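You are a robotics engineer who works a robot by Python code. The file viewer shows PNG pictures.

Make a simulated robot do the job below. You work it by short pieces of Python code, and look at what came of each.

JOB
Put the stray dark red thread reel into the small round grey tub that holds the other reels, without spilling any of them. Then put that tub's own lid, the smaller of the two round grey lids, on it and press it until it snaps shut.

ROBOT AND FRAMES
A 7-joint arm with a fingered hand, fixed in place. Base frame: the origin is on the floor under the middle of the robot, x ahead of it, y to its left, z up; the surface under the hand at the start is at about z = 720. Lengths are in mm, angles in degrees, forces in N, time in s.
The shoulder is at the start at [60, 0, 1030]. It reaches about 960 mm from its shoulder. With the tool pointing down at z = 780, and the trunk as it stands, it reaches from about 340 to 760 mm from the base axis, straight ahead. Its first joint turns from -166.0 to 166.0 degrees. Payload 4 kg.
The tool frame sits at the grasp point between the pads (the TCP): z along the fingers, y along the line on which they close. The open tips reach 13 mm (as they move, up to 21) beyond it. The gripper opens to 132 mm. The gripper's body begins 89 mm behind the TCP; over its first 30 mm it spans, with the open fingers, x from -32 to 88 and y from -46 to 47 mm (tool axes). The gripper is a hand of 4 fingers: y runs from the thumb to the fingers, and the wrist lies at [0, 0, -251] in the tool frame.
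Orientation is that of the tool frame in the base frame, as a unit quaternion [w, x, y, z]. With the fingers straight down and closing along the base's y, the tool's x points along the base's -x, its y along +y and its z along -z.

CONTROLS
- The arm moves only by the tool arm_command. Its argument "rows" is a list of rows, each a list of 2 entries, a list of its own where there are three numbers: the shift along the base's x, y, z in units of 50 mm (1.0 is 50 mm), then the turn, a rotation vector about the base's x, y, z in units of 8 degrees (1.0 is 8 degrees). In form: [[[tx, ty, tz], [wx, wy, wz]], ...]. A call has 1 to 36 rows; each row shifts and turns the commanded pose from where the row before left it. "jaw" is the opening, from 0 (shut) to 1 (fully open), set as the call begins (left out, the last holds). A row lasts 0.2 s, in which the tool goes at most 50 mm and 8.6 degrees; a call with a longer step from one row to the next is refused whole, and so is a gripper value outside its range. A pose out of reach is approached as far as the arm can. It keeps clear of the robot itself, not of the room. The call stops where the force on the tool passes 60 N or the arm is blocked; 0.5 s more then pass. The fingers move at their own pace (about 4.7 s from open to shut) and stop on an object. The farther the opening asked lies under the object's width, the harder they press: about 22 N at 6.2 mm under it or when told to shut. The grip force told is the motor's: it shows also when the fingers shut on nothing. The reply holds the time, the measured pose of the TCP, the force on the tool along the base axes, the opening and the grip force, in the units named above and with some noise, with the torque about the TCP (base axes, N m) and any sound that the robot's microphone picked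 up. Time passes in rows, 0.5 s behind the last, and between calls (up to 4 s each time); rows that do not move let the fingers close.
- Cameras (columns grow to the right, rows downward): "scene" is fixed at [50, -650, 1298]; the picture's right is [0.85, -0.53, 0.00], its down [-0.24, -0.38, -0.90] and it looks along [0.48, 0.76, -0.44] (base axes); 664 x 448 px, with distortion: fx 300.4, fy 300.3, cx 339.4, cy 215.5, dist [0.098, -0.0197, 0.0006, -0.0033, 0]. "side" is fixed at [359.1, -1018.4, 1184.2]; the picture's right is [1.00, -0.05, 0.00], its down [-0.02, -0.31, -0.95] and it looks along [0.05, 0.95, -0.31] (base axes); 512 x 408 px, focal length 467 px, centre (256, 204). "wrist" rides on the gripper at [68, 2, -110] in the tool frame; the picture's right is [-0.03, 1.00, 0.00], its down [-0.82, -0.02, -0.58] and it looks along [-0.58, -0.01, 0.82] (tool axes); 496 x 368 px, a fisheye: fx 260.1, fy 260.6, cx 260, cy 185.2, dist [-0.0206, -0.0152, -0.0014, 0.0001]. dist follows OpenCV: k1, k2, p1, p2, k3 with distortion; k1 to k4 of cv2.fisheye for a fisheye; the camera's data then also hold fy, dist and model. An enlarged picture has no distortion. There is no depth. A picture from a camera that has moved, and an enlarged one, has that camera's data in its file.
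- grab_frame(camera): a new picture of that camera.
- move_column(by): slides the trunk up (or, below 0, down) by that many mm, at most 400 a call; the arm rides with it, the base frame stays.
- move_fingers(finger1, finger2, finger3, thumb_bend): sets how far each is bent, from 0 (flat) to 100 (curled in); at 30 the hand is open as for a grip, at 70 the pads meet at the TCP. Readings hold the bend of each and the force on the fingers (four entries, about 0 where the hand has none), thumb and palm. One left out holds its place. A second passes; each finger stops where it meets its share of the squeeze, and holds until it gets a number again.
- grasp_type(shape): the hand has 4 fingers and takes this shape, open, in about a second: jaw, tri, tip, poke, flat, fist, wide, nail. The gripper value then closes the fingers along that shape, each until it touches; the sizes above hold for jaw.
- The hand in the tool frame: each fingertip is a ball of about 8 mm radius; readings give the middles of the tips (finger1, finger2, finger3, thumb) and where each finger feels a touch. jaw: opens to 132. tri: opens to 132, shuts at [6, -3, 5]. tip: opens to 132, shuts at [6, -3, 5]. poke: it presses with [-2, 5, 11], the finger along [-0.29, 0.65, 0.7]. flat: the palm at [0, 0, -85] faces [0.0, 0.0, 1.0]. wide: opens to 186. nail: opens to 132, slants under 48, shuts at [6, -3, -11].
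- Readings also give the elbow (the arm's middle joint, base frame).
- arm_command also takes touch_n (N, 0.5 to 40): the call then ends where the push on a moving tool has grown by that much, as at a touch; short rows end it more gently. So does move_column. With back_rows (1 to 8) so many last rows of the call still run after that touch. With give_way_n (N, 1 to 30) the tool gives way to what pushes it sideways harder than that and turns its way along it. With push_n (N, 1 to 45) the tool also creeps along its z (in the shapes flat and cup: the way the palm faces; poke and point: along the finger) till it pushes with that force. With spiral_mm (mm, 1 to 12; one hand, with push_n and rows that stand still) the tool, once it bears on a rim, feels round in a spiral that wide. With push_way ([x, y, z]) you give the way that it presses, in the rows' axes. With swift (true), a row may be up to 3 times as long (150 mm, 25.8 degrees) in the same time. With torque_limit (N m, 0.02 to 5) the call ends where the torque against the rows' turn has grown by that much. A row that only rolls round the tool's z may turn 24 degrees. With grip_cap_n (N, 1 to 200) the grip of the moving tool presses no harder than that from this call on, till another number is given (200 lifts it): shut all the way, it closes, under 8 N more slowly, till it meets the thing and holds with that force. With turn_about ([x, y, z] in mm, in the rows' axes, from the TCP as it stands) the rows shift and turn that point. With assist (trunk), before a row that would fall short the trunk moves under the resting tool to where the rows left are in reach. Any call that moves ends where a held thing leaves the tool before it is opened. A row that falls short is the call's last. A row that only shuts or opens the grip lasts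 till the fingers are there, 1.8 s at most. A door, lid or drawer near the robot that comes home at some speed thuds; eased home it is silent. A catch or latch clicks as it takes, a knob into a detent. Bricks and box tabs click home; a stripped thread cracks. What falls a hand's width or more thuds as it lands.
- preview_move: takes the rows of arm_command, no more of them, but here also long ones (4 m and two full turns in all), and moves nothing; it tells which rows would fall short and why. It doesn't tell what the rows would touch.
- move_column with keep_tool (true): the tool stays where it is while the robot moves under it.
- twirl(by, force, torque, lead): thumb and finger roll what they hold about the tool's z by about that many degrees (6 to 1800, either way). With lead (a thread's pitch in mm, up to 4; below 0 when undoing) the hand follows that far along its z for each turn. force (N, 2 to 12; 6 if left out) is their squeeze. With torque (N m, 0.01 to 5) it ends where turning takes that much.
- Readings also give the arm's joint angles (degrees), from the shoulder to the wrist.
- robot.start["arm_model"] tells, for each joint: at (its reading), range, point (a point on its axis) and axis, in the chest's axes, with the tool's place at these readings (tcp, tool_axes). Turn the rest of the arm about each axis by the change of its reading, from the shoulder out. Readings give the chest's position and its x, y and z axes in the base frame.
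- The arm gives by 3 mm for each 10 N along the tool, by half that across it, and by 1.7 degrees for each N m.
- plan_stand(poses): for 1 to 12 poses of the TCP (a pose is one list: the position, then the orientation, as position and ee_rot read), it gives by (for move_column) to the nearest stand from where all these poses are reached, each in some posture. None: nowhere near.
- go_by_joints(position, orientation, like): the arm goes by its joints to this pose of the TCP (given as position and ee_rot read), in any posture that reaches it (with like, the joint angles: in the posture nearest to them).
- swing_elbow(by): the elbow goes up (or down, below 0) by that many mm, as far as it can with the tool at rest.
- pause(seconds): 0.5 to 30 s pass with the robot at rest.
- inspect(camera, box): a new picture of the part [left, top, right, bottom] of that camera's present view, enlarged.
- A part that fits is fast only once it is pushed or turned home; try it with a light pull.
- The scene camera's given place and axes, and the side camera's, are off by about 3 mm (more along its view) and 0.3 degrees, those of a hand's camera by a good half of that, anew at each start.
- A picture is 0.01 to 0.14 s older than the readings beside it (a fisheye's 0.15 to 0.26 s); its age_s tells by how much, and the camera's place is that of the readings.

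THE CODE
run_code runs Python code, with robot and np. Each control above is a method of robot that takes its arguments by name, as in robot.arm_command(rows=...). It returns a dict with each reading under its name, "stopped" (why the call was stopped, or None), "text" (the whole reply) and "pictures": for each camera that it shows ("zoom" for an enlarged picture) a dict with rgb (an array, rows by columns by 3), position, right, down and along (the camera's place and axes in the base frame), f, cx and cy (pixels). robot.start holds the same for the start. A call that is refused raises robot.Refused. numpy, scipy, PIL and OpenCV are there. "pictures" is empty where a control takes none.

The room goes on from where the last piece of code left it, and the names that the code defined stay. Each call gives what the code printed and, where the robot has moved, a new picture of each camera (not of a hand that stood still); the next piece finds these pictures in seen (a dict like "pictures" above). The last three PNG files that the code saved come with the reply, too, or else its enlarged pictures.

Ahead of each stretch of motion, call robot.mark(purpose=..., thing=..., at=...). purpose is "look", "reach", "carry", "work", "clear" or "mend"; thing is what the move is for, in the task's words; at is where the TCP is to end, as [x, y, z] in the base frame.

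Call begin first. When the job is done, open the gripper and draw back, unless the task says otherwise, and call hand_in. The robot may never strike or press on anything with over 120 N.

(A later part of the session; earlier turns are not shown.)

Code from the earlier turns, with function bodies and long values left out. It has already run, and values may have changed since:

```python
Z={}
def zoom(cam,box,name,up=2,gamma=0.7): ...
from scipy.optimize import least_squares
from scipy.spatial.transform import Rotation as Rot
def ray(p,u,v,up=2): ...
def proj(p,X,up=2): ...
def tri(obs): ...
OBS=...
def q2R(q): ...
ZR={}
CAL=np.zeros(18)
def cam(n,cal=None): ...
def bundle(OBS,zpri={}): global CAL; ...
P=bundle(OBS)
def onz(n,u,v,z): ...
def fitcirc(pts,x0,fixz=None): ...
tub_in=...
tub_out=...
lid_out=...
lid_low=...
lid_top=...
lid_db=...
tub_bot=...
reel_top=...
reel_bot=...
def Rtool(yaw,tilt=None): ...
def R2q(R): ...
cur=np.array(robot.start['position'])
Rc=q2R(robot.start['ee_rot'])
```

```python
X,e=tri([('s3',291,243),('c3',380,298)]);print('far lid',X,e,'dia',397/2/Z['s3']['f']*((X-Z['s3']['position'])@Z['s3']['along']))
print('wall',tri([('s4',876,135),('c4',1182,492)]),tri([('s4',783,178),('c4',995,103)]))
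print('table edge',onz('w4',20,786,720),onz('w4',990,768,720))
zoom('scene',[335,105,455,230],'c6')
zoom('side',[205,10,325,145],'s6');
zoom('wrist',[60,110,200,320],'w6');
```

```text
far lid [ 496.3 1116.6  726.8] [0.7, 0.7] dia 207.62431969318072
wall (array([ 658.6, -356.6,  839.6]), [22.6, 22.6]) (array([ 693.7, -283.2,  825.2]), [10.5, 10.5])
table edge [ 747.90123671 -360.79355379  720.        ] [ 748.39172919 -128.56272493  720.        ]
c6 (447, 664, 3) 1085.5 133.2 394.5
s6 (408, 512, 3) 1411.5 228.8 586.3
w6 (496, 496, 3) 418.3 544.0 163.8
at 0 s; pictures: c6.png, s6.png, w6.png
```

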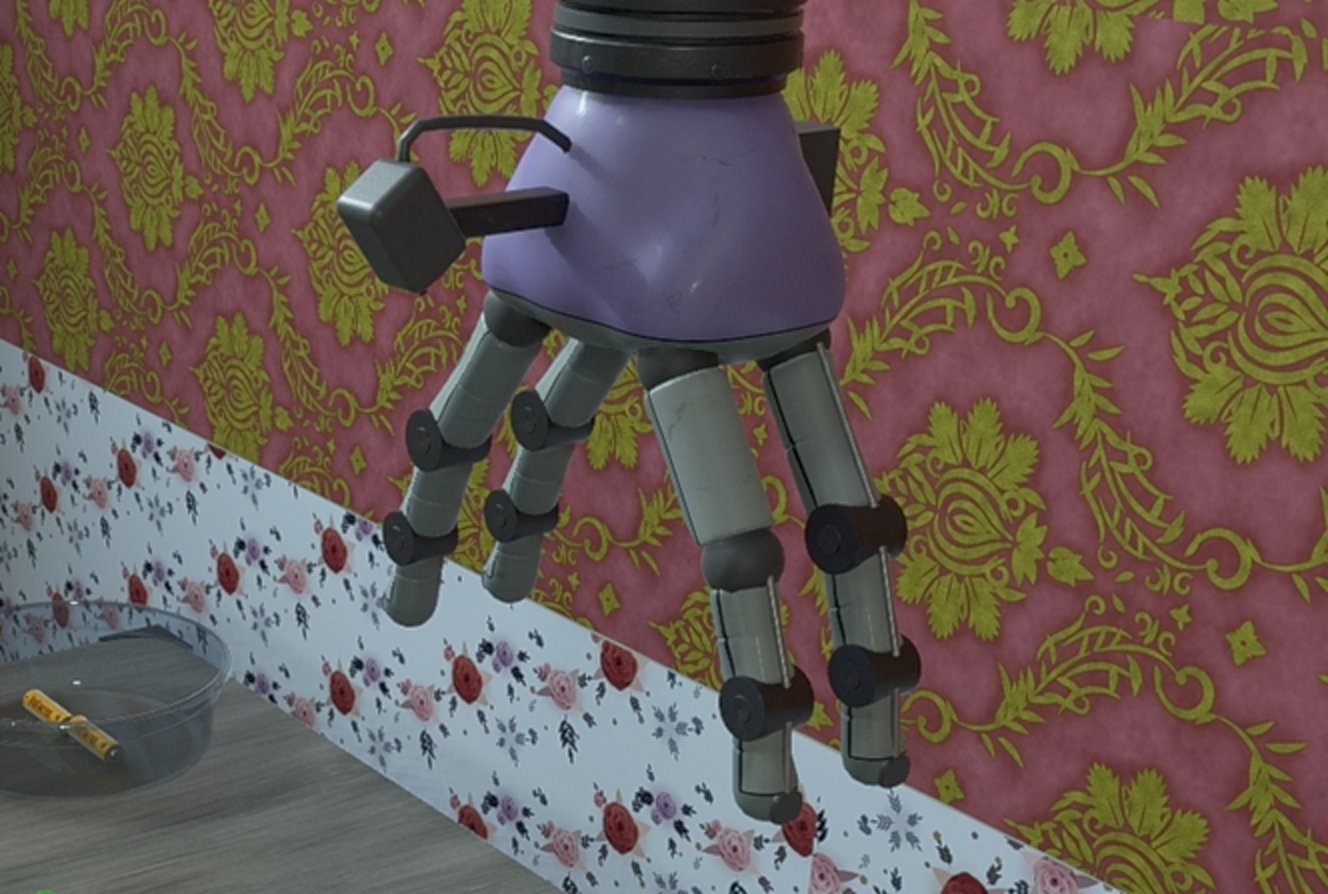

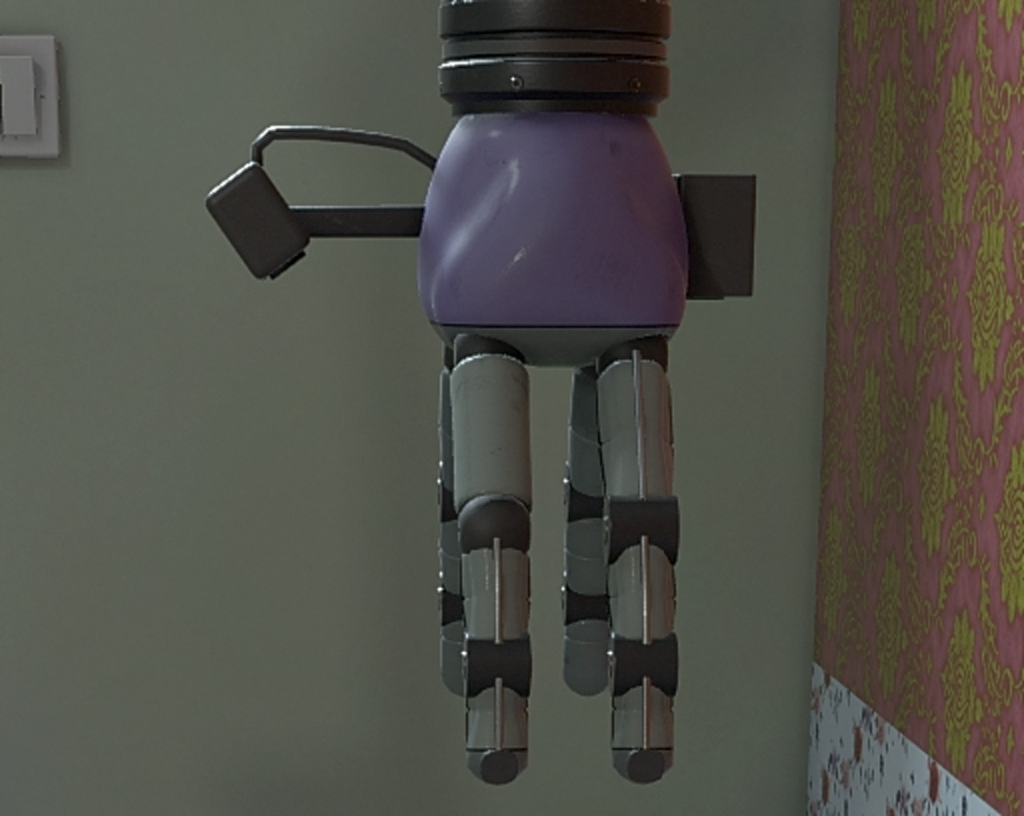

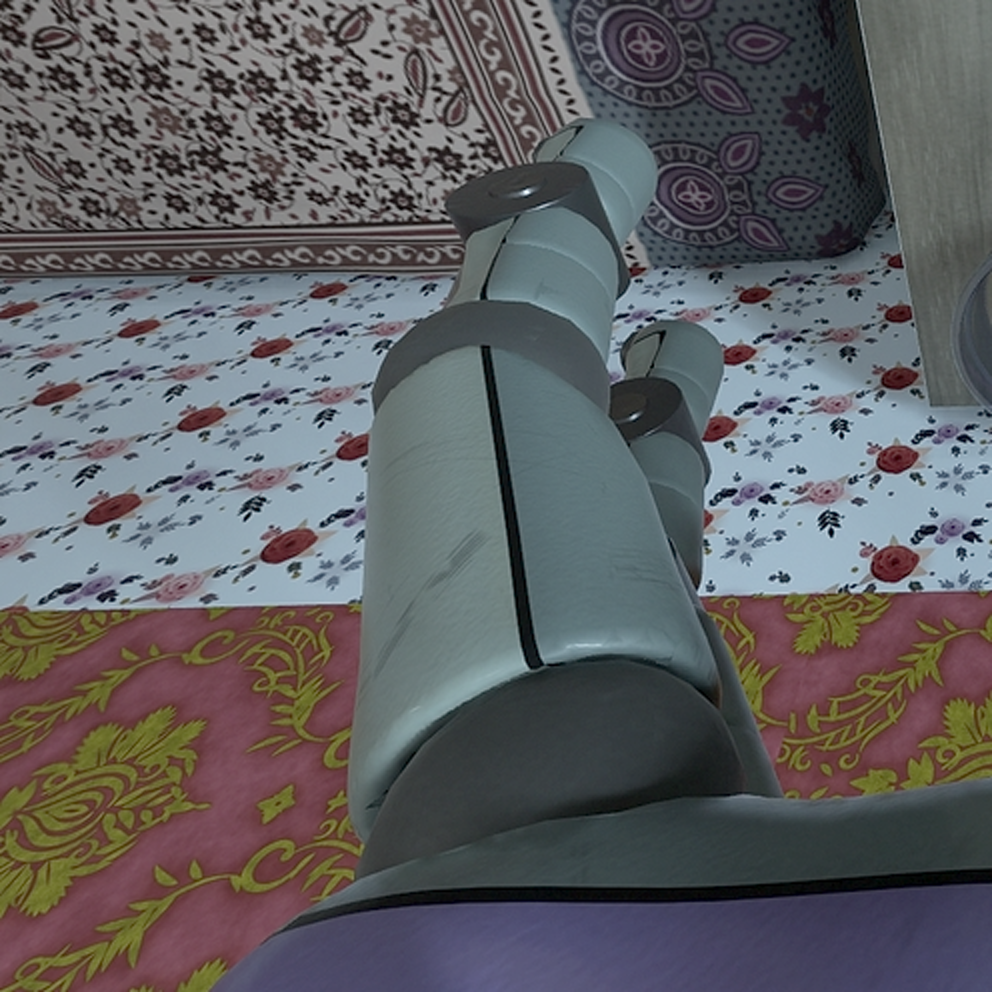

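```python
TUB=np.array([660.2,-244.3])
b3=onz('w4',691,574,724);print(b3)
reels=[P[k][:2] for k in ['blue','black','mag','pink']]
btns=[P['btn'][:2],P['btn2'][:2],b3[:2]]
def clear(x,y,yaw,zb=745,gap=33,side=1,verbose=False):
    R=Rtool(yaw).as_matrix();ex=R[:2,0];ey=R[:2,1];c=np.array([x,y])
    d={}
    d['reel-reel']=min(np.linalg.norm(c-r)-25 for r in reels)
    d['reel-btn']=min(np.linalg.norm(c-r)-12.5-11.7 for r in btns)
    d['reel-wall']=67-np.linalg.norm(c-TUB)-12.5
    dr=dw=1e9
    for ox in (0,-36*side):
        for s in(1,-1):
            for t in np.linspace(0,40,9):
                a=np.radians(30);p=c+ex*ox+ey*s*(gap/2+8+t*np.sin(a));z=zb+t*np.cos(a);rad=8+(2.5 if t>15 else 0)
                for r in reels:
                    dr=min(dr,np.hypot(max(np.linalg.norm(p-r)-12.5,0),max(z-753.4,0))-rad)
                rw=72+(min(z,770)-720)/50*6.5
                dw=min(dw,np.hypot(max(rw-np.linalg.norm(p-TUB),0),max(z-770,0))-rad)
    d['f-reel']=dr;d['f-wall']=dw
    if verbose: print({k:round(v,1) for k,v in d.items()})
    return min(d.values())
cands=[(x,y) for x in range(600,725,2) for y in range(-305,-185,2) if min(np.linalg.norm(np.array([x,y])-r) for r in reels+btns)>29 and np.linalg.norm(np.array([x,y])-TUB)<51]
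print(len(cands))
for yaw in range(-180,180,15):
    b=max((clear(x,y,yaw),x,y) for x,y in cands);print(yaw,np.round(b,1))
```

```text
[ 686.3898296  -201.35696962  724.        ]
88
-180 [  -2.8  700.  -231. ]
-165 [  -6.3  698.  -237. ]
-150 [  -2.7  702.  -241. ]
-135 [  -3.8  702.  -231. ]
-120 [  -7.9  702.  -227. ]
-105 [  -8.3  698.  -237. ]
-90 [ -10.5  710.  -235. ]
-75 [ -10.5  710.  -235. ]
-60 [ -10.5  710.  -235. ]
-45 [ -10.5  710.  -235. ]
-30 [  -9.5  620.  -261. ]
-15 [  -6.4  620.  -261. ]
0 [  -5.2  626.  -269. ]
15 [  -6.4  622.  -275. ]
30 [  -2.1  620.  -275. ]
45 [  -3.9  618.  -265. ]
60 [  -6.4  620.  -261. ]
75 [  -8.  626. -269.]
90 [  -9.3  626.  -269. ]
105 [ -10.5  710.  -235. ]
120 [  -9.5  702.  -241. ]
135 [  -8.  700. -239.]
150 [  -5.3  710.  -255. ]
165 [  -2.9  706.  -241. ]
at 0 s; pictures: none, as the robot has not moved
```

```python
def Rlean(yaw,t):
    # lean about tool y so that the pair at tool x=-18 is the lower one
    return Rtool(yaw)*Rot.from_euler('y',t,degrees=True)
print(Rlean(0,20).as_matrix().round(2))
def clear(x,y,yaw,t,zb=746,gap=30,verbose=False):
    R=Rlean(yaw,t).as_matrix();c=np.array([x,y])
    d={}
    d['reel-reel']=min(np.linalg.norm(c-r)-25 for r in reels)
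    d['reel-btn']=min(np.linalg.norm(c-r)-12.5-11.7 for r in btns)
    d['reel-wall']=67-np.linalg.norm(c-TUB)-12.5
    a=np.radians(30)
    L=np.array([[ox,s*(gap/2+8+min(k,25)*np.sin(a)+max(k-25,0)*.25),-k*np.cos(a),8+(2 if k>15 else 0)] for ox in(0,36) for s in(1,-1) for k in np.linspace(0,45,10)])
    W=L[:,:3]@R.T+[x,y,zb]
    d['f-reel']=min((np.hypot(np.maximum(np.linalg.norm(W[:,:2]-r,axis=1)-12.5,0),np.maximum(W[:,2]-753.4,0))-L[:,3]).min() for r in reels)
    rw=72+(np.minimum(W[:,2],770)-720)/50*6.5
    d['f-wall']=(np.hypot(np.maximum(rw-np.linalg.norm(W[:,:2]-TUB,axis=1),0),np.maximum(W[:,2]-770,0))-L[:,3]).min()
    if verbose: print({k:round(float(v),1) for k,v in d.items()})
    return min(d.values())
for t in (0,15,20,25,30):
    out=sorted([max((round(clear(x,y,yaw,t),1),x,y,yaw) for x,y in cands) for yaw in range(-180,180,10)],reverse=True)[:8]
    print(t,[tuple(map(float,o)) for o in out])
    clear(*out[0][1:],t,verbose=True)
REEL=np.array([229.3,-179.1,744.5])
for t in (15,20,25):
  for yaw in (0,-20,-45,-70):
    R=Rlean(yaw,t);tcp=REEL-R.apply([-18,0,9])
    dr=(R*Rc.inv()).as_rotvec(degrees=True)
    r=robot.preview_move(rows=[[list((tcp+[0,0,70]-cur)/50),list(dr/8)],[[0,0,-70/50],[0,0,0]]])
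    print(t,yaw,r['text'].split('\n')[0])
```

```text
[[-0.94  0.   -0.34]
 [ 0.    1.    0.  ]
 [ 0.34  0.   -0.94]]
0 [(-1.1, 620.0, -275.0, -150.0), (-2.4, 704.0, -231.0, -10.0), (-2.4, 700.0, -231.0, 0.0), (-2.4, 618.0, -267.0, -140.0), (-2.6, 708.0, -243.0, -20.0), (-2.8, 704.0, -243.0, 30.0), (-3.2, 704.0, -237.0, 40.0), (-3.5, 704.0, -227.0, 50.0)]
{'reel-reel': 18.1, 'reel-btn': 7.1, 'reel-wall': 3.9, 'f-reel': -1.1, 'f-wall': 2.4}
15 [(-0.4, 622.0, -275.0, -140.0), (-1.2, 620.0, -273.0, -150.0), (-2.4, 624.0, -267.0, -130.0), (-2.5, 700.0, -231.0, 0.0), (-3.2, 702.0, -233.0, -10.0), (-3.8, 706.0, -245.0, -20.0), (-3.9, 704.0, -241.0, 30.0), (-3.9, 702.0, -237.0, 40.0)]
{'reel-reel': 18.5, 'reel-btn': 5.3, 'reel-wall': 5.5, 'f-reel': -0.4, 'f-wall': 0.9}
20 [(-1.0, 624.0, -271.0, -140.0), (-1.4, 626.0, -269.0, -130.0), (-1.9, 700.0, -231.0, 0.0), (-2.3, 616.0, -269.0, -150.0), (-3.0, 704.0, -239.0, -10.0), (-3.0, 700.0, -239.0, 30.0), (-3.1, 710.0, -235.0, 10.0), (-3.1, 708.0, -227.0, 20.0)]
{'reel-reel': 15.1, 'reel-btn': 5.9, 'reel-wall': 9.5, 'f-reel': -1.0, 'f-wall': 0.8}
25 [(-0.2, 704.0, -237.0, 10.0), (-0.2, 704.0, -243.0, 0.0), (-0.2, 702.0, -229.0, 20.0), (-1.4, 624.0, -269.0, -140.0), (-1.9, 700.0, -231.0, 30.0), (-2.9, 626.0, -269.0, -130.0), (-3.2, 622.0, -271.0, -150.0), (-3.3, 704.0, -243.0, -10.0)]
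{'reel-reel': 8.9, 'reel-btn': 15.6, 'reel-wall': 10.1, 'f-reel': -0.2, 'f-wall': 0.2}
30 [(0.4, 700.0, -237.0, 10.0), (-0.8, 698.0, -237.0, 20.0), (-1.8, 702.0, -241.0, 0.0), (-1.8, 626.0, -269.0, -140.0), (-3.7, 698.0, -237.0, 30.0), (-3.8, 698.0, -237.0, -170.0), (-4.2, 622.0, -269.0, -150.0), (-4.9, 702.0, -241.0, -10.0)]
{'reel-reel': 6.1, 'reel-btn': 14.0, 'reel-wall': 14.0, 'f-reel': 2.0, 'f-wall': 0.4}
15 0 every row is in reach
15 -20 every row is in reach
15 -45 every row is in reach
15 -70 every row is in reach
20 0 every row is in reach
20 -20 every row is in reach
20 -45 every row is in reach
20 -70 every row is in reach
25 0 every row is in reach
25 -20 every row is in reach
25 -45 every row is in reach
25 -70 every row is in reach
at 0 s; pictures: scene, wrist, side
```

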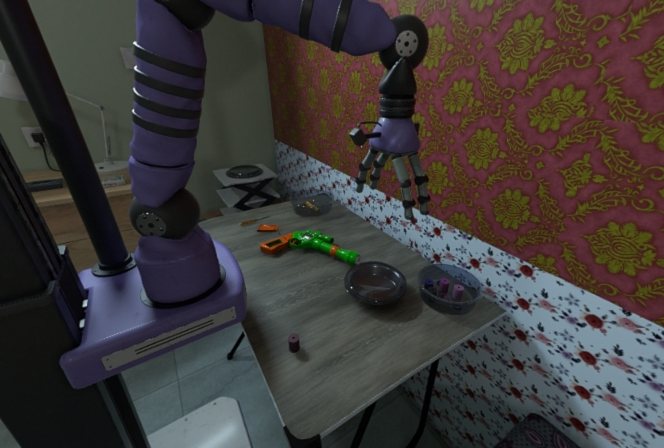

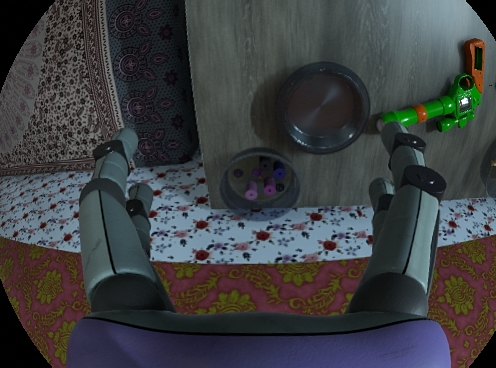

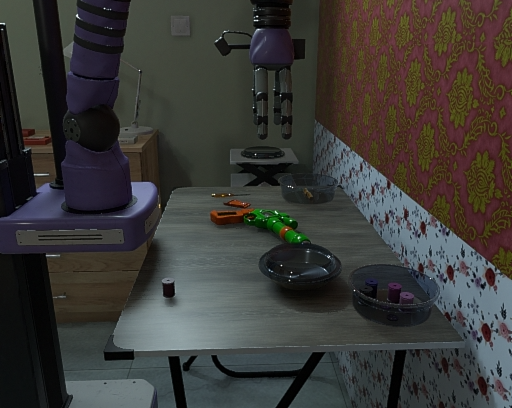

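```python
def onx(n,u,v,x):
    o,d=ray(cam(n),u,v);return o+d*(x-o[0])/d[0]
T0=np.array(robot.start['position'])
for nm,u,v,x in [('f1 base',515,318,18),('f1 j2',425,440,27),('f1 j3',398,538,26),('f1 tip',410,602,18),('f2 j2',528,419,-9),('f2 j3',500,513,-10),('f2 tip',508,578,-18),('f3 j2',828,538,-9),('f3 j3',850,675,-10),('f3 tip',872,757,-18),('th j2',742,565,18),('th j3',739,708,26),('th tip',764,793,18)]:
    print(nm,Rc.inv().apply(onx('c6',u,v,T0[0]-x)-T0).round(1))
def clear(x,y,yaw,t,zb=748,gap=29,gap2=2,verbose=False,sl=30):
    R=Rlean(yaw,t).as_matrix();c=np.array([x,y])
    d={}
    d['reel-reel']=min(np.linalg.norm(c-r)-25 for r in reels)
    d['reel-btn']=min(np.linalg.norm(c-r)-12.5-11.7 for r in btns)
    d['reel-wall']=68-np.linalg.norm(c-TUB)-12.5
    a=np.radians(sl)
    L=np.array([[ox,s*(g/2+8+min(k,24)*np.sin(a)+max(k-24,0)*.25),-k*np.cos(a),8+(1.5 if k>15 else 0)] for ox,g in((0,gap),(36,gap2)) for s in(1,-1) for k in np.linspace(0,45,10)])
    W=L[:,:3]@R.T+[x,y,zb]
    fr=np.min([(np.hypot(np.maximum(np.linalg.norm(W[:,:2]-r,axis=1)-12.5,0),np.maximum(W[:,2]-753.4,0))-L[:,3]) for r in reels],0)
    d['f-reel']=fr[:20].min();d['idle-reel']=fr[20:].min()
    rw=72+(np.minimum(W[:,2],770)-720)/50*6.5
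    d['f-wall']=(np.hypot(np.maximum(rw-np.linalg.norm(W[:,:2]-TUB,axis=1),0),np.maximum(W[:,2]-770,0))-L[:,3]).min()
    if verbose: print({k:round(float(v),1) for k,v in d.items()})
    return min(d.values())
from scipy.optimize import minimize
for g2 in (2,29):
  for t in (0,10,15,20,25,30):
    for x0 in ([622,-272,-145],[702,-236,5]):
        s=min((minimize(lambda x:-clear(*x,t,gap2=g2),np.array(x0,float)+np.random.randn(3)*2,method='Nelder-Mead',options=dict(initial_simplex=np.array(x0)+np.random.randn(4,3)*[3,3,10])) for _ in range(4)),key=lambda s:s.fun)
        print(g2,t,s.x.round(1),round(-s.fun,1),end=' ');clear(*s.x,t,gap2=g2,verbose=True)
```

```text
f1 base [ 18.   35.1 -85.9]
f1 j2 [ 27.   60.4 -48. ]
f1 j3 [ 26.   73.1 -15.6]
f1 tip [18.  77.2  7. ]
f2 j2 [ -9.   60.5 -48.3]
f2 j3 [-10.   72.2 -16.8]
f2 tip [-18.   76.8   6.5]
f3 j2 [ -9.  -55.9 -47.9]
f3 j3 [-10.  -67.4 -15.8]
f3 tip [-18.  -70.8   7.1]
th j2 [ 18.  -55.  -45.9]
th j3 [ 26.  -66.8 -15.2]
th tip [ 18.  -70.2   8. ]
2 0 [ 620.6 -275.5 -136.8] 5.1 {'reel-reel': 18.7, 'reel-btn': 6.3, 'reel-wall': 5.1, 'f-reel': 5.1, 'idle-reel': 5.1, 'f-wall': 5.1}
2 0 [ 694.7 -238.3   15.2] -1.6 {'reel-reel': 2.0, 'reel-btn': 13.6, 'reel-wall': 20.5, 'f-reel': -1.4, 'idle-reel': -1.6, 'f-wall': 16.8}
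2 10 [ 622.3 -275.9 -140.2] 4.7 {'reel-reel': 19.4, 'reel-btn': 4.7, 'reel-wall': 6.2, 'f-reel': 4.7, 'idle-reel': 5.8, 'f-wall': 4.7}
2 10 [ 695.1 -238.5   15. ] -1.1 {'reel-reel': 2.4, 'reel-btn': 14.0, 'reel-wall': 20.1, 'f-reel': -1.1, 'idle-reel': -1.1, 'f-wall': 13.0}
2 15 [ 623.5 -274.9 -140.1] 4.0 {'reel-reel': 18.8, 'reel-btn': 4.0, 'reel-wall': 7.7, 'f-reel': 4.0, 'idle-reel': 5.8, 'f-wall': 4.0}
2 15 [ 695.4 -238.1   15.4] -0.8 {'reel-reel': 2.5, 'reel-btn': 13.6, 'reel-wall': 19.8, 'f-reel': -0.8, 'idle-reel': -0.8, 'f-wall': 10.9}
2 20 [ 625.1 -274.  -139.8] 3.2 {'reel-reel': 18.3, 'reel-btn': 3.2, 'reel-wall': 9.5, 'f-reel': 3.2, 'idle-reel': 6.4, 'f-wall': 3.2}
2 20 [ 696.4 -238.2   15. ] 0.2 {'reel-reel': 3.4, 'reel-btn': 13.9, 'reel-wall': 18.8, 'f-reel': 0.2, 'idle-reel': 0.2, 'f-wall': 8.1}
2 25 [ 626.9 -273.  -139.3] 2.4 {'reel-reel': 17.9, 'reel-btn': 2.4, 'reel-wall': 11.5, 'f-reel': 2.4, 'idle-reel': 7.5, 'f-wall': 2.4}
2 25 [ 698.2 -237.7   15. ] 2.1 {'reel-reel': 4.7, 'reel-btn': 14.0, 'reel-wall': 17.0, 'f-reel': 2.1, 'idle-reel': 2.1, 'f-wall': 4.7}
2 30 [ 631.1 -269.7 -131.6] 1.7 {'reel-reel': 16.6, 'reel-btn': 1.7, 'reel-wall': 16.9, 'f-reel': 1.7, 'idle-reel': 9.9, 'f-wall': 1.7}
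2 30 [ 698.2 -233.7   15.6] 3.2 {'reel-reel': 3.2, 'reel-btn': 10.2, 'reel-wall': 16.0, 'f-reel': 3.2, 'idle-reel': 4.6, 'f-wall': 3.2}
29 0 [ 620.4 -277.6 -146.8] 3.1 {'reel-reel': 20.7, 'reel-btn': 5.6, 'reel-wall': 3.6, 'f-reel': 3.1, 'idle-reel': 3.1, 'f-wall': 3.1}
29 0 [ 699.  -223.5    0.9] 1.3 {'reel-reel': 2.6, 'reel-btn': 1.3, 'reel-wall': 11.5, 'f-reel': 1.3, 'idle-reel': 1.3, 'f-wall': 1.3}
29 10 [ 619.5 -274.8 -145.4] 2.4 {'reel-reel': 17.9, 'reel-btn': 7.6, 'reel-wall': 4.6, 'f-reel': 2.7, 'idle-reel': 2.4, 'f-wall': 2.4}
29 10 [ 697.8 -225.3    2.7] 1.3 {'reel-reel': 1.3, 'reel-btn': 2.3, 'reel-wall': 13.4, 'f-reel': 1.3, 'idle-reel': 1.3, 'f-wall': 1.3}
29 15 [ 620.  -273.6 -144. ] 2.4 {'reel-reel': 16.7, 'reel-btn': 7.8, 'reel-wall': 5.7, 'f-reel': 2.4, 'idle-reel': 2.4, 'f-wall': 2.4}
29 15 [ 697.5 -226.5    3.6] 1.1 {'reel-reel': 1.1, 'reel-btn': 3.3, 'reel-wall': 14.2, 'f-reel': 1.1, 'idle-reel': 1.1, 'f-wall': 1.1}
29 20 [ 622.7 -273.3 -142.3] 2.2 {'reel-reel': 17.0, 'reel-btn': 5.6, 'reel-wall': 8.1, 'f-reel': 2.2, 'idle-reel': 2.2, 'f-wall': 2.2}
29 20 [ 697.3 -227.8    5.2] 1.1 {'reel-reel': 1.1, 'reel-btn': 4.4, 'reel-wall': 14.8, 'f-reel': 1.1, 'idle-reel': 1.1, 'f-wall': 1.1}
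29 25 [ 626.9 -273.  -139.3] 2.4 {'reel-reel': 17.9, 'reel-btn': 2.4, 'reel-wall': 11.5, 'f-reel': 2.4, 'idle-reel': 2.6, 'f-wall': 2.4}
29 25 [ 700.8 -234.6   10.6] 1.8 {'reel-reel': 6.0, 'reel-btn': 12.0, 'reel-wall': 13.8, 'f-reel': 3.5, 'idle-reel': 1.8, 'f-wall': 3.0}
29 30 [ 628.7 -272.  -138.6] 1.7 {'reel-reel': 17.7, 'reel-btn': 1.7, 'reel-wall': 13.6, 'f-reel': 1.7, 'idle-reel': 5.0, 'f-wall': 1.7}
29 30 [ 698.2 -233.7   15.6] 3.2 {'reel-reel': 3.2, 'reel-btn': 10.2, 'reel-wall': 16.0, 'f-reel': 3.2, 'idle-reel': 4.6, 'f-wall': 3.2}
at 0 s; pictures: none, as the robot has not moved
```

```python
KNOWN=[]
def addtips(r,lst):
    R=q2R(r['ee_rot'])
    for n,i,u,v in lst: KNOWN.append((n,u,v,np.array(r['position'])+R.apply(r['fingertips'][i])))
addtips(robot.start,[('s6',3,497,754),('s6',2,643,753),('s6',1,588,671),('s6',0,466,671),('c6',0,410,601),('c6',1,507,578),('c6',3,766,792),('c6',2,872,757)])
def bundle(OBS,zpri={},show=True):
    global CAL
    ks=list(OBS)
    x0=np.concatenate([np.zeros(18)]+[tri(OBS[k])[0] for k in ks])
    sig=np.array([2,2,5,.2,.2,.2]*2+[1.1,1.1,2.5,.11,.11,.11])
    def res(x):
        r=list(x[:18]/sig);C={}
        def cc(n):
            if n not in C: C[n]=cam(n,x[:18])
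            return C[n]
        for j,k in enumerate(ks):
            X=x[18+3*j:21+3*j]
            for n,u,v in OBS[k]:
                p=cc(n);d=(X-p['position'])@p['along']
                r+=list((proj(p,X)[0]-[u,v])/2/p['f']*d/(0.3 if n[0]!='w' else np.hypot(.3,d*.001)))
            if k in zpri: r.append((X[2]-zpri[k][0])/zpri[k][1])
        for n,u,v,X in KNOWN:
            p=cc(n);d=(X-p['position'])@p['along']
            r+=list((proj(p,X)[0]-[u,v])/2/p['f']*d/0.7)
        return np.array(r)
    s=least_squares(res,x0,loss='soft_l1',f_scale=2)
    CAL=s.x[:18]
    P={k:s.x[18+3*j:21+3*j] for j,k in enumerate(ks)}
    print('cal',CAL.round(2).reshape(3,6),'cost',round(s.cost,1))
    if show:
        for k in P: print(k,P[k].round(1))
        print((s.fun[-2*len(KNOWN):]*.7).round(1))
    return P
P=bundle(OBS)
LAST=robot.start
def pose(): return np.array(LAST['position'],float),q2R(LAST['ee_rot'])
from math import comb
def mkrows(p0,R0,ctrl,R1,n,rot=(0,1)):
    C=np.array([p0]+list(ctrl),float);m=len(C)-1
    u=np.linspace(0,1,400)
    B=sum(comb(m,i)*(u**i*(1-u)**(m-i))[:,None]*C[i] for i in range(m+1))
    L=np.r_[0,np.cumsum(np.linalg.norm(np.diff(B,axis=0),axis=1))];L/=max(L[-1],1e-9)
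    t=np.linspace(0,1,n+1);s=t*t*(3-2*t)
    pts=np.stack([np.interp(s,L,B[:,k]) for k in range(3)],1)
    a=np.clip((t-rot[0])/(rot[1]-rot[0]),0,1);a=a*a*(3-2*a)
    rv=np.zeros(3) if R1 is None else (R1*R0.inv()).as_rotvec(degrees=True)
    rows=[[(np.diff(pts,axis=0)[i]/50).tolist(),(rv*(a[i+1]-a[i])/8).tolist()] for i in range(n)]
    return rows,pts
def show(r):
    global LAST;LAST=r;print(r['text']);return r
LEAN=14
Rp=Rlean(-55,LEAN)
tcp=np.r_[P['stray'][:2],746]-Rp.apply([-18,0,9])
hover=tcp+[0,0,50]
rows,pts=mkrows(*pose(),[hover+[30,-20,70],hover],Rp,15,rot=(0,.8))
print(tcp,max(np.linalg.norm(r[0]) for r in rows),max(np.linalg.norm(r[1]) for r in rows))
Rq=Rlean(-142,LEAN);tq=np.array([621.5,-274.5,748])-Rq.apply([-18,0,9])
extra=[[[0,0,-1],[0,0,0]],[[0,0,1],[0,0,0]],[list((tq+[0,0,70]-hover)/50),list((Rq*Rp.inv()).as_rotvec(degrees=True)/8)],[[0,0,-1.4],[0,0,0]]]
print(robot.preview_move(rows=rows+extra)['text'])
```

```text
cal [[ 1.03 -0.08 -3.62  0.1   0.18 -0.05]
 [ 3.34 -0.53  4.75  0.09  0.01 -0.03]
 [-0.64 -0.12 -1.18  0.02 -0.07  0.01]] cost 10.5
stray [ 230.4 -179.7  753. ]
blue [ 632.  -205.9  754.4]
black [ 612.9 -233.7  754.5]
mag [ 671.9 -225.8  754.3]
pink [ 681.9 -263.7  754.3]
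btn [ 647.7 -291.3  725.2]
btn2 [ 647.9 -250.5  725.1]
bowlc [ 500.4 -130.1  732.7]
[ 0.4  0.  -0.2  0.3 -1.1 -0.3  0.6  0.   0.2  0.1 -0.   0.1  0.  -0.3
  0.5  0.1]
[ 221.64044116 -167.18702794  759.08725566] 0.6795266281862985 0.876690886697765
every row is in reach
fingertips at the last pose, as now bent (base frame): [[694.0, -311.0, 761.0], [666.0, -332.0, 752.0], [575.0, -216.0, 752.0], [603.0, -194.0, 761.0]]
at 0 s; pictures: scene, wrist, side
```

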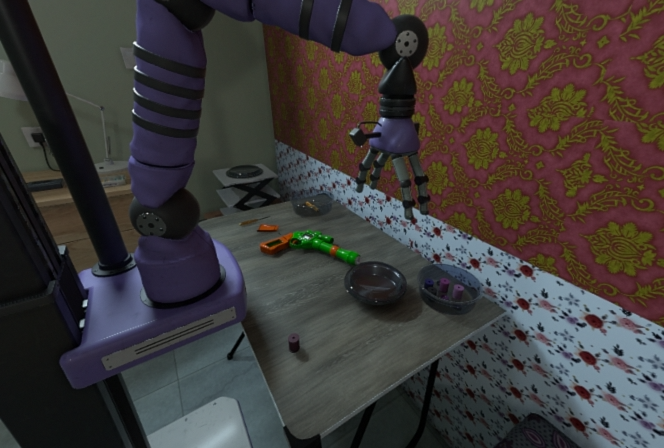

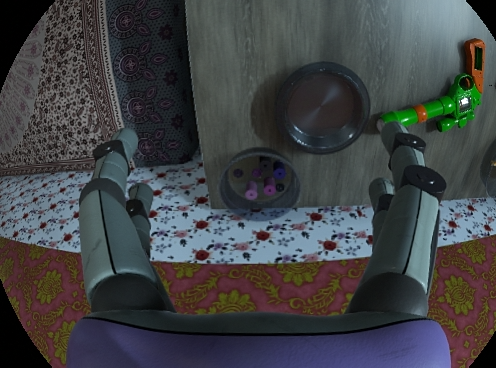

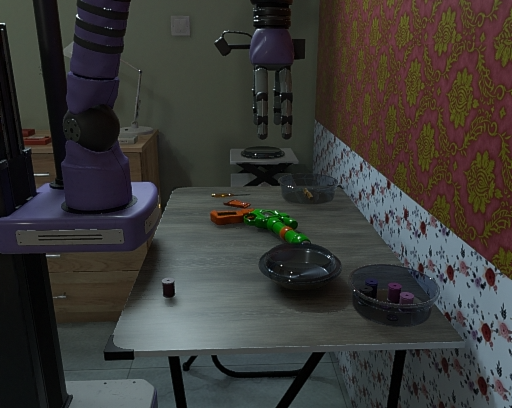

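```python
zoom('scene',[160,230,290,350],'c7',up=1)
zoom('side',[60,165,190,270],'s7',up=1);
for q in ([88,0,-115],[88,-15,-125],[18,-50,-48],[30,-46,-100]): print((tcp+Rp.apply(q)).round())
```

```text
c7 (447, 664, 3) 1141.6 752.4 -53.3
s7 (408, 512, 3) 1814.8 765.0 151.5
[ 189. -120.  892.]
[ 178. -131.  902.]
[ 177. -191.  810.]
[ 181. -190.  863.]
at 0 s; pictures: c7.png, s7.png
```

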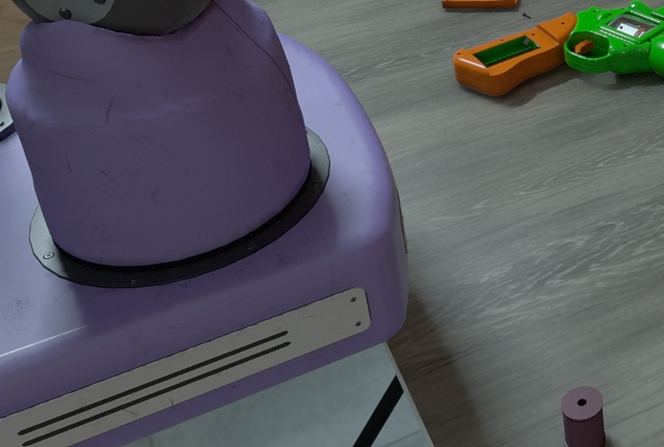

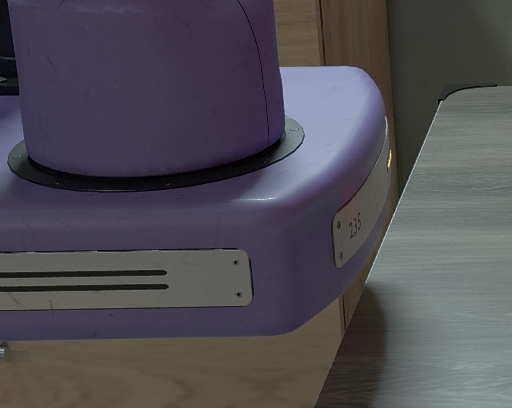

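```python
print(tri([('c7',706,598),('s7',472,524)]),tri([('c7',716,648),('s7',478,588)]))
print(onz('s7',2*339,2*225,852),onz('s7',2*386,2*125,852),onz('s7',2*300,2*215,866))
print(Rlean(-70,LEAN).apply([106,0,-124])+np.r_[P['stray'][:2],746],Rlean(-70,LEAN).apply([106,-15,-124])+np.r_[P['stray'][:2],746])
```

```text
(array([ 121.7, -105.4,  825.9]), [0.6, 0.6]) (array([ 121.6, -106.2,  807.6]), [0.8, 0.8])
[ 183.6945038  -116.76746756  852.        ] [182.51578275  60.59020844 852.        ] [ 168.71402667 -139.05226424  866.        ]
[ 205.49208822 -111.25078919  891.96039099] [ 191.39669891 -116.38109134  891.96039099]
at 0 s; pictures: none, as the robot has not moved
```

```python
LEAN=15
Rp=Rlean(-68,LEAN)
tcp=np.r_[P['stray'][:2],746]-Rp.apply([-18,0,9])
hover=tcp+[0,0,35]
rows,pts=mkrows(*pose(),[hover+[30,-25,70],hover],Rp,16,rot=(0,.85))
pv=robot.preview_move(rows=rows+[[[0,0,-.7],[0,0,0]]])['text'];print(pv,max(np.linalg.norm(r[1]) for r in rows))
if pv.startswith('every'):
    robot.mark(purpose='reach',thing='stray dark red thread reel',at=tcp.tolist())
    show(robot.arm_command(rows=rows,jaw=44/132))
    print(hover,R2q(Rp))
    R8=LAST
    zoom('side',[125,215,215,305],'s8')
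    zoom('scene',[250,280,340,360],'c8')
    zoom('wrist',[170,80,350,260],'w8');
```

```text
every row is in reach
fingertips at the last pose, as now bent (base frame): [[286.0, -120.0, 759.0], [299.0, -152.0, 750.0], [162.0, -207.0, 750.0], [149.0, -175.0, 759.0]] 0.9539677070654355
clock: 3.6
position: [224.5, -164.3, 793.0]
ee_rot: [-0.109, 0.554, 0.822, 0.074]
ft_force: [0.8, 0.2, -0.7]
torque: [-0.02, 0.0, -0.01]
finger_gap: 44.0
gripper_force: 0.1
shape: jaw
bend: [57.0, 57.0, 57.0, 57.0]
finger forces: [0.0, 0.0, 0.0, 0.1, 0.1, 0.0]
fingertips: [[18.4, 30.1, 5.2], [-17.9, 29.3, 4.4], [-18.4, -30.1, 5.6], [18.3, -29.8, 5.5]]
joint angles: [42.0, 24.7, -8.9, 143.3, 17.8, 27.9, -89.6]
elbow: [196.3, -128.2, 1349.4]
joints allow a turn about the tool's z of: [320.0, -170.0]
trunk travel left (down, up): [-475.0, 115.0]
chest position: [0.0, -0.4, 1029.5]
chest axes: [[1.0, -0.0002, -0.0002], [0.0002, 1.0, 0.0001], [0.0002, -0.0001, 1.0]]
[ 224.76873123 -165.7493663   794.35207525] [np.float64(-0.10821111755296432), np.float64(0.5544089306627732), np.float64(0.8219450411955135), np.float64(0.07298932040651146)]
s8 (408, 512, 3) 2117.3 645.9 -49.9
c8 (447, 664, 3) 1722.4 581.9 -364.5
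w8 (496, 496, 3) 642.2 247.8 292.9
at 4 s; pictures: scene, wrist, side, s8.png, c8.png, w8.png
```

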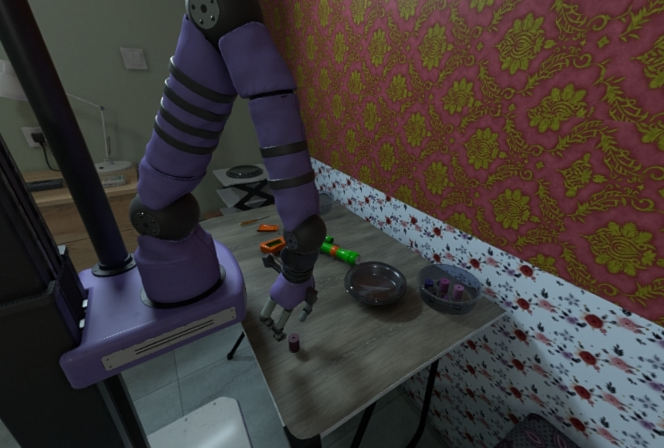

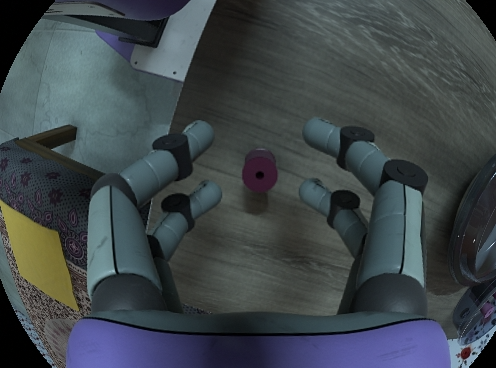

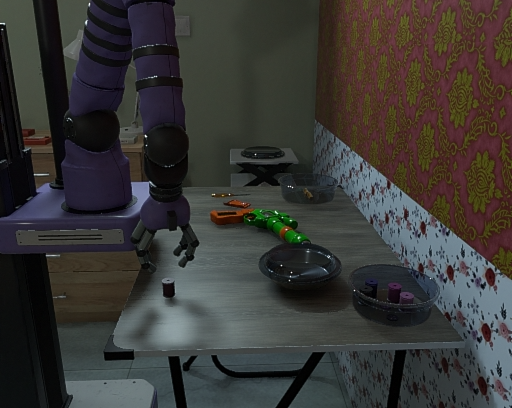

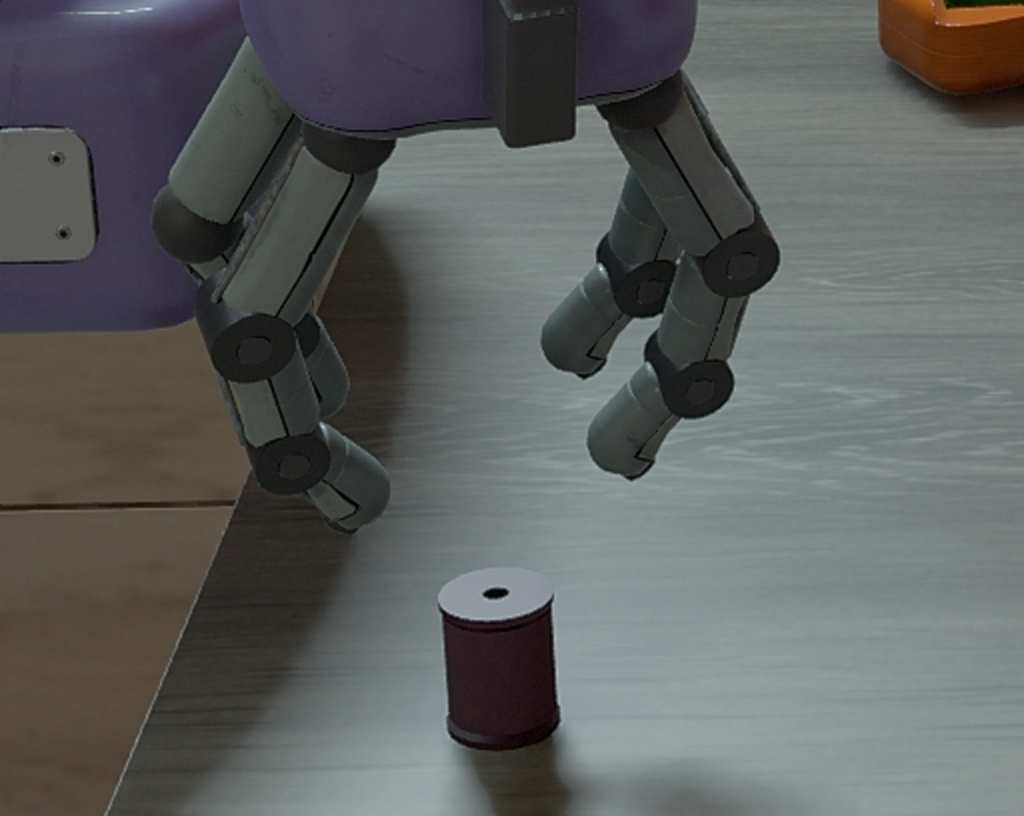

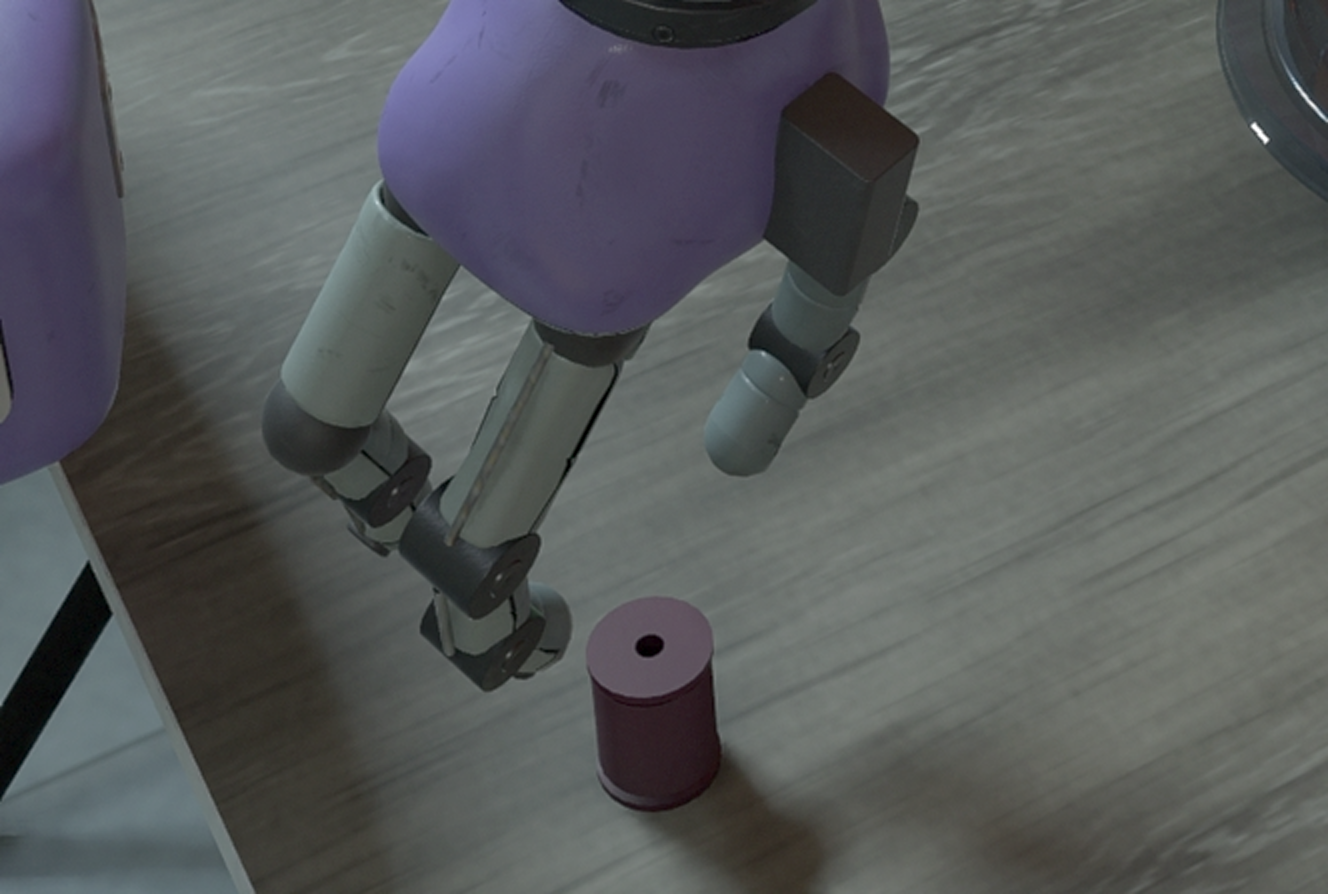

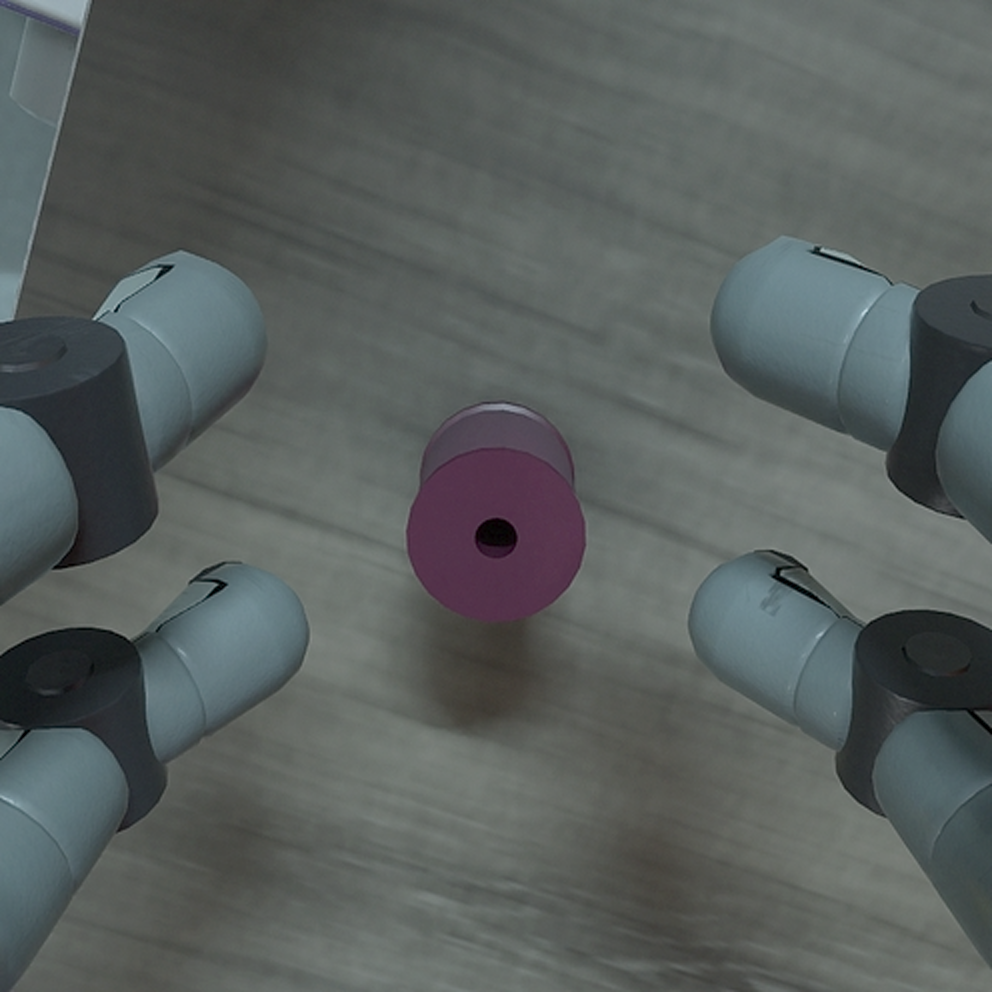

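```python
addtips(R8,[('s8',1,621,440),('s8',0,573,340),('s8',2,355,490),('c8',1,741,439),('w8',0,782,317),('w8',1,747,620),('w8',2,250,628),('w8',3,196,332)])
OBS['stray']+= [('w8',496,538),('s8',496,593),('c8',650,645)]
P=bundle(OBS)
def intool(r,n,u,v,x):
    R=q2R(r['ee_rot']);o,d=ray(cam(n),u,v);o=R.inv().apply(o-r['position']);d=R.inv().apply(d);return o+d*(x-o[0])/d[0]
for nm,n,u,v,x in [('f2 j2','s8',742,264,-27),('f2 j3','s8',702,391,-26),('f3 j2','s8',254,350,-27),('f3 j3','s8',293,466,-26),('f2 j3','w8',938,652,-10),('f3 j3','w8',58,670,-10)]:
    print(nm,intool(R8,n,u,v,x).round(1))
for nm,d,x0 in [('tub in',tub_in,[650,-240,775,80]),('tub out',tub_out,[650,-240,775,80]),('tub bot',tub_bot,[650,-240,720,75]),('reel top',reel_top,[226,-179,750,12]),('reel bot',reel_bot,[226,-179,720,12])]:
    print(nm,end=' ');fitcirc(d,x0)
```

```text
cal [[ 0.67  0.18 -5.16  0.11  0.22 -0.1 ]
 [ 3.62  0.33  3.58  0.18 -0.04 -0.06]
 [ 0.64  2.45 -4.96  0.19 -0.07  0.05]] cost 24.2
stray [ 230.3 -178.9  752.1]
blue [ 633.4 -204.3  753.4]
black [ 614.2 -232.4  753.6]
mag [ 673.5 -224.4  753.4]
pink [ 683.4 -262.5  753.4]
btn [ 649.  -290.3  724.3]
btn2 [ 649.3 -249.2  724.1]
bowlc [ 501.3 -127.1  730.9]
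[ 0.4  0.2 -0.4  0.4 -1.3 -0.1  0.5  0.2  0.5  0.4  0.2  0.5  0.  -0.3
  0.4  0.2 -0.3 -0.8  0.8 -0.1 -0.8  0.5  0.3 -0.6  1.   0.5  0.6  0.2
 -1.3  0.2 -0.6  0.5]
f2 j2 [-27.   52.1 -45. ]
f2 j3 [-26.   44.9 -11.1]
f3 j2 [-27.  -52.  -44.4]
f3 j3 [-26.  -44.2 -11.1]
f2 j3 [-10.   44.6 -11.8]
f3 j3 [-10.  -44.4 -11.9]
tub in [ 662.4 -244.6  769.6   79.1] rms 1.22
tub out [ 662.1 -244.6  769.6   83.8] rms 1.11
tub bot [ 661.8 -243.5  720.6   72.8] rms 0.51
reel top [ 230.4 -178.8  751.9   12.6] rms 0.15
reel bot [ 230.3 -178.6  720.    12.4] rms 0.18
at 4 s; pictures: none, as the robot has not moved
```

```python
TUB=np.array([662.1,-244.3])
b3=onz('w4',691,574,724)
reels=[P[k][:2] for k in ['blue','black','mag','pink']]
btns=[P['btn'][:2],P['btn2'][:2],b3[:2]]
print('floor centre mark',onz('w4',497,474,721.5))
def chain(g):
    j3=[np.interp(g,[0,24,44,132],[25,36,44.5,70]),np.interp(g,[0,24,44,132],[-14,-15.3,-16.5,-21])]
    j2=[np.interp(g,[0,24,44,132],[42,48,52,58]),np.interp(g,[0,24,44,132],[-45,-48,-50,-53])]
    return np.r_[np.linspace([g/2+8,0],j3,8),np.linspace(j3,j2,12)]
def clear(x,y,yaw,t,zb=748,gap=29,gap2=2,verbose=False):
    R=Rlean(yaw,t).as_matrix();c=np.array([x,y])
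    d={}
    d['reel-reel']=min(np.linalg.norm(c-r)-25 for r in reels)
    d['reel-btn']=min(np.linalg.norm(c-r)-12.5-11.7 for r in btns)
    d['reel-wall']=68-np.linalg.norm(c-TUB)-12.5
    L=np.array([[ox,s*a,b,8.3] for ox,g in((0,gap),(36,gap2)) for s in(1,-1) for a,b in chain(g)])
    W=L[:,:3]@R.T+[x,y,zb]
    fr=np.min([(np.hypot(np.maximum(np.linalg.norm(W[:,:2]-r,axis=1)-12.5,0),np.maximum(W[:,2]-753.4,0))-L[:,3]) for r in reels],0)
    d['f-reel']=fr[:40].min();d['idle-reel']=fr[40:].min()
    rw=72+(np.minimum(W[:,2],770)-720)/50*7
    d['f-wall']=(np.hypot(np.maximum(rw-np.linalg.norm(W[:,:2]-TUB,axis=1),0),np.maximum(W[:,2]-770,0))-L[:,3]).min()
    if verbose: print({k:round(float(v),1) for k,v in d.items()})
    return min(d.values())
for g2 in (2,29):
  for t in (10,15,20,30):
    for x0 in ([624,-272,-145],[702,-236,5]):
        s=min((minimize(lambda x:-clear(*x,t,gap2=g2),np.array(x0,float),method='Nelder-Mead',options=dict(initial_simplex=np.array(x0)+np.random.randn(4,3)*[3,3,10])) for _ in range(4)),key=lambda s:s.fun)
        print(g2,t,s.x.round(1),round(-s.fun,1),end=' ');clear(*s.x,t,gap2=g2,verbose=True)
```

```text
floor centre mark [ 662.17293689 -244.02490928  721.5       ]
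2 10 [ 624.9 -276.3 -139.3] 3.5 {'reel-reel': 20.2, 'reel-btn': 3.7, 'reel-wall': 6.4, 'f-reel': 3.5, 'idle-reel': 3.5, 'f-wall': 3.5}
2 10 [ 696.5 -238.1   15.2] -1.9 {'reel-reel': 1.8, 'reel-btn': 13.7, 'reel-wall': 20.5, 'f-reel': -1.9, 'idle-reel': -1.9, 'f-wall': 11.3}
2 15 [ 626.4 -275.4 -138.9] 2.9 {'reel-reel': 19.7, 'reel-btn': 2.9, 'reel-wall': 8.2, 'f-reel': 2.9, 'idle-reel': 4.4, 'f-wall': 2.9}
2 15 [ 697.4 -238.5   14.7] -1.0 {'reel-reel': 2.8, 'reel-btn': 14.3, 'reel-wall': 19.8, 'f-reel': -1.0, 'idle-reel': -1.0, 'f-wall': 8.9}
2 20 [ 627.9 -274.5 -138.5] 2.2 {'reel-reel': 19.3, 'reel-btn': 2.2, 'reel-wall': 9.9, 'f-reel': 2.2, 'idle-reel': 5.5, 'f-wall': 2.2}
2 20 [ 698.4 -238.2   14.7] -0.0 {'reel-reel': 3.5, 'reel-btn': 14.3, 'reel-wall': 18.7, 'f-reel': -0.0, 'idle-reel': -0.0, 'f-wall': 6.3}
2 30 [ 634.7 -269.7 -129.6] 0.9 {'reel-reel': 17.6, 'reel-btn': 0.9, 'reel-wall': 18.2, 'f-reel': 0.9, 'idle-reel': 9.1, 'f-wall': 0.9}
2 30 [ 699.4 -233.6   16. ] 2.5 {'reel-reel': 2.5, 'reel-btn': 10.2, 'reel-wall': 16.8, 'f-reel': 2.5, 'idle-reel': 4.3, 'f-wall': 2.5}
29 10 [ 622.1 -275.2 -144.6] 1.3 {'reel-reel': 18.5, 'reel-btn': 6.7, 'reel-wall': 5.0, 'f-reel': 1.3, 'idle-reel': 1.3, 'f-wall': 1.3}
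29 10 [ 698.4 -224.8    5.1] -0.1 {'reel-reel': -0.1, 'reel-btn': 1.5, 'reel-wall': 14.3, 'f-reel': -0.1, 'idle-reel': -0.1, 'f-wall': -0.1}
29 15 [ 622.6 -274.1 -143. ] 1.4 {'reel-reel': 17.5, 'reel-btn': 6.8, 'reel-wall': 6.0, 'f-reel': 1.4, 'idle-reel': 1.4, 'f-wall': 1.4}
29 15 [ 698.5 -226.6    5.7] 0.1 {'reel-reel': 0.1, 'reel-btn': 3.2, 'reel-wall': 15.0, 'f-reel': 0.1, 'idle-reel': 0.1, 'f-wall': 0.1}
29 20 [ 625.6 -273.8 -141.1] 1.2 {'reel-reel': 17.9, 'reel-btn': 4.5, 'reel-wall': 8.5, 'f-reel': 1.2, 'idle-reel': 1.2, 'f-wall': 1.2}
29 20 [ 698.4 -228.4    7.1] 0.3 {'reel-reel': 0.3, 'reel-btn': 4.9, 'reel-wall': 15.9, 'f-reel': 0.3, 'idle-reel': 0.3, 'f-wall': 0.3}
29 30 [ 634.7 -269.7 -129.6] 0.9 {'reel-reel': 17.6, 'reel-btn': 0.9, 'reel-wall': 18.2, 'f-reel': 0.9, 'idle-reel': 4.3, 'f-wall': 0.9}
29 30 [ 699.4 -233.6   16. ] 2.5 {'reel-reel': 2.5, 'reel-btn': 10.2, 'reel-wall': 16.8, 'f-reel': 2.5, 'idle-reel': 4.3, 'f-wall': 2.5}
at 4 s; pictures: none, as the robot has not moved
```

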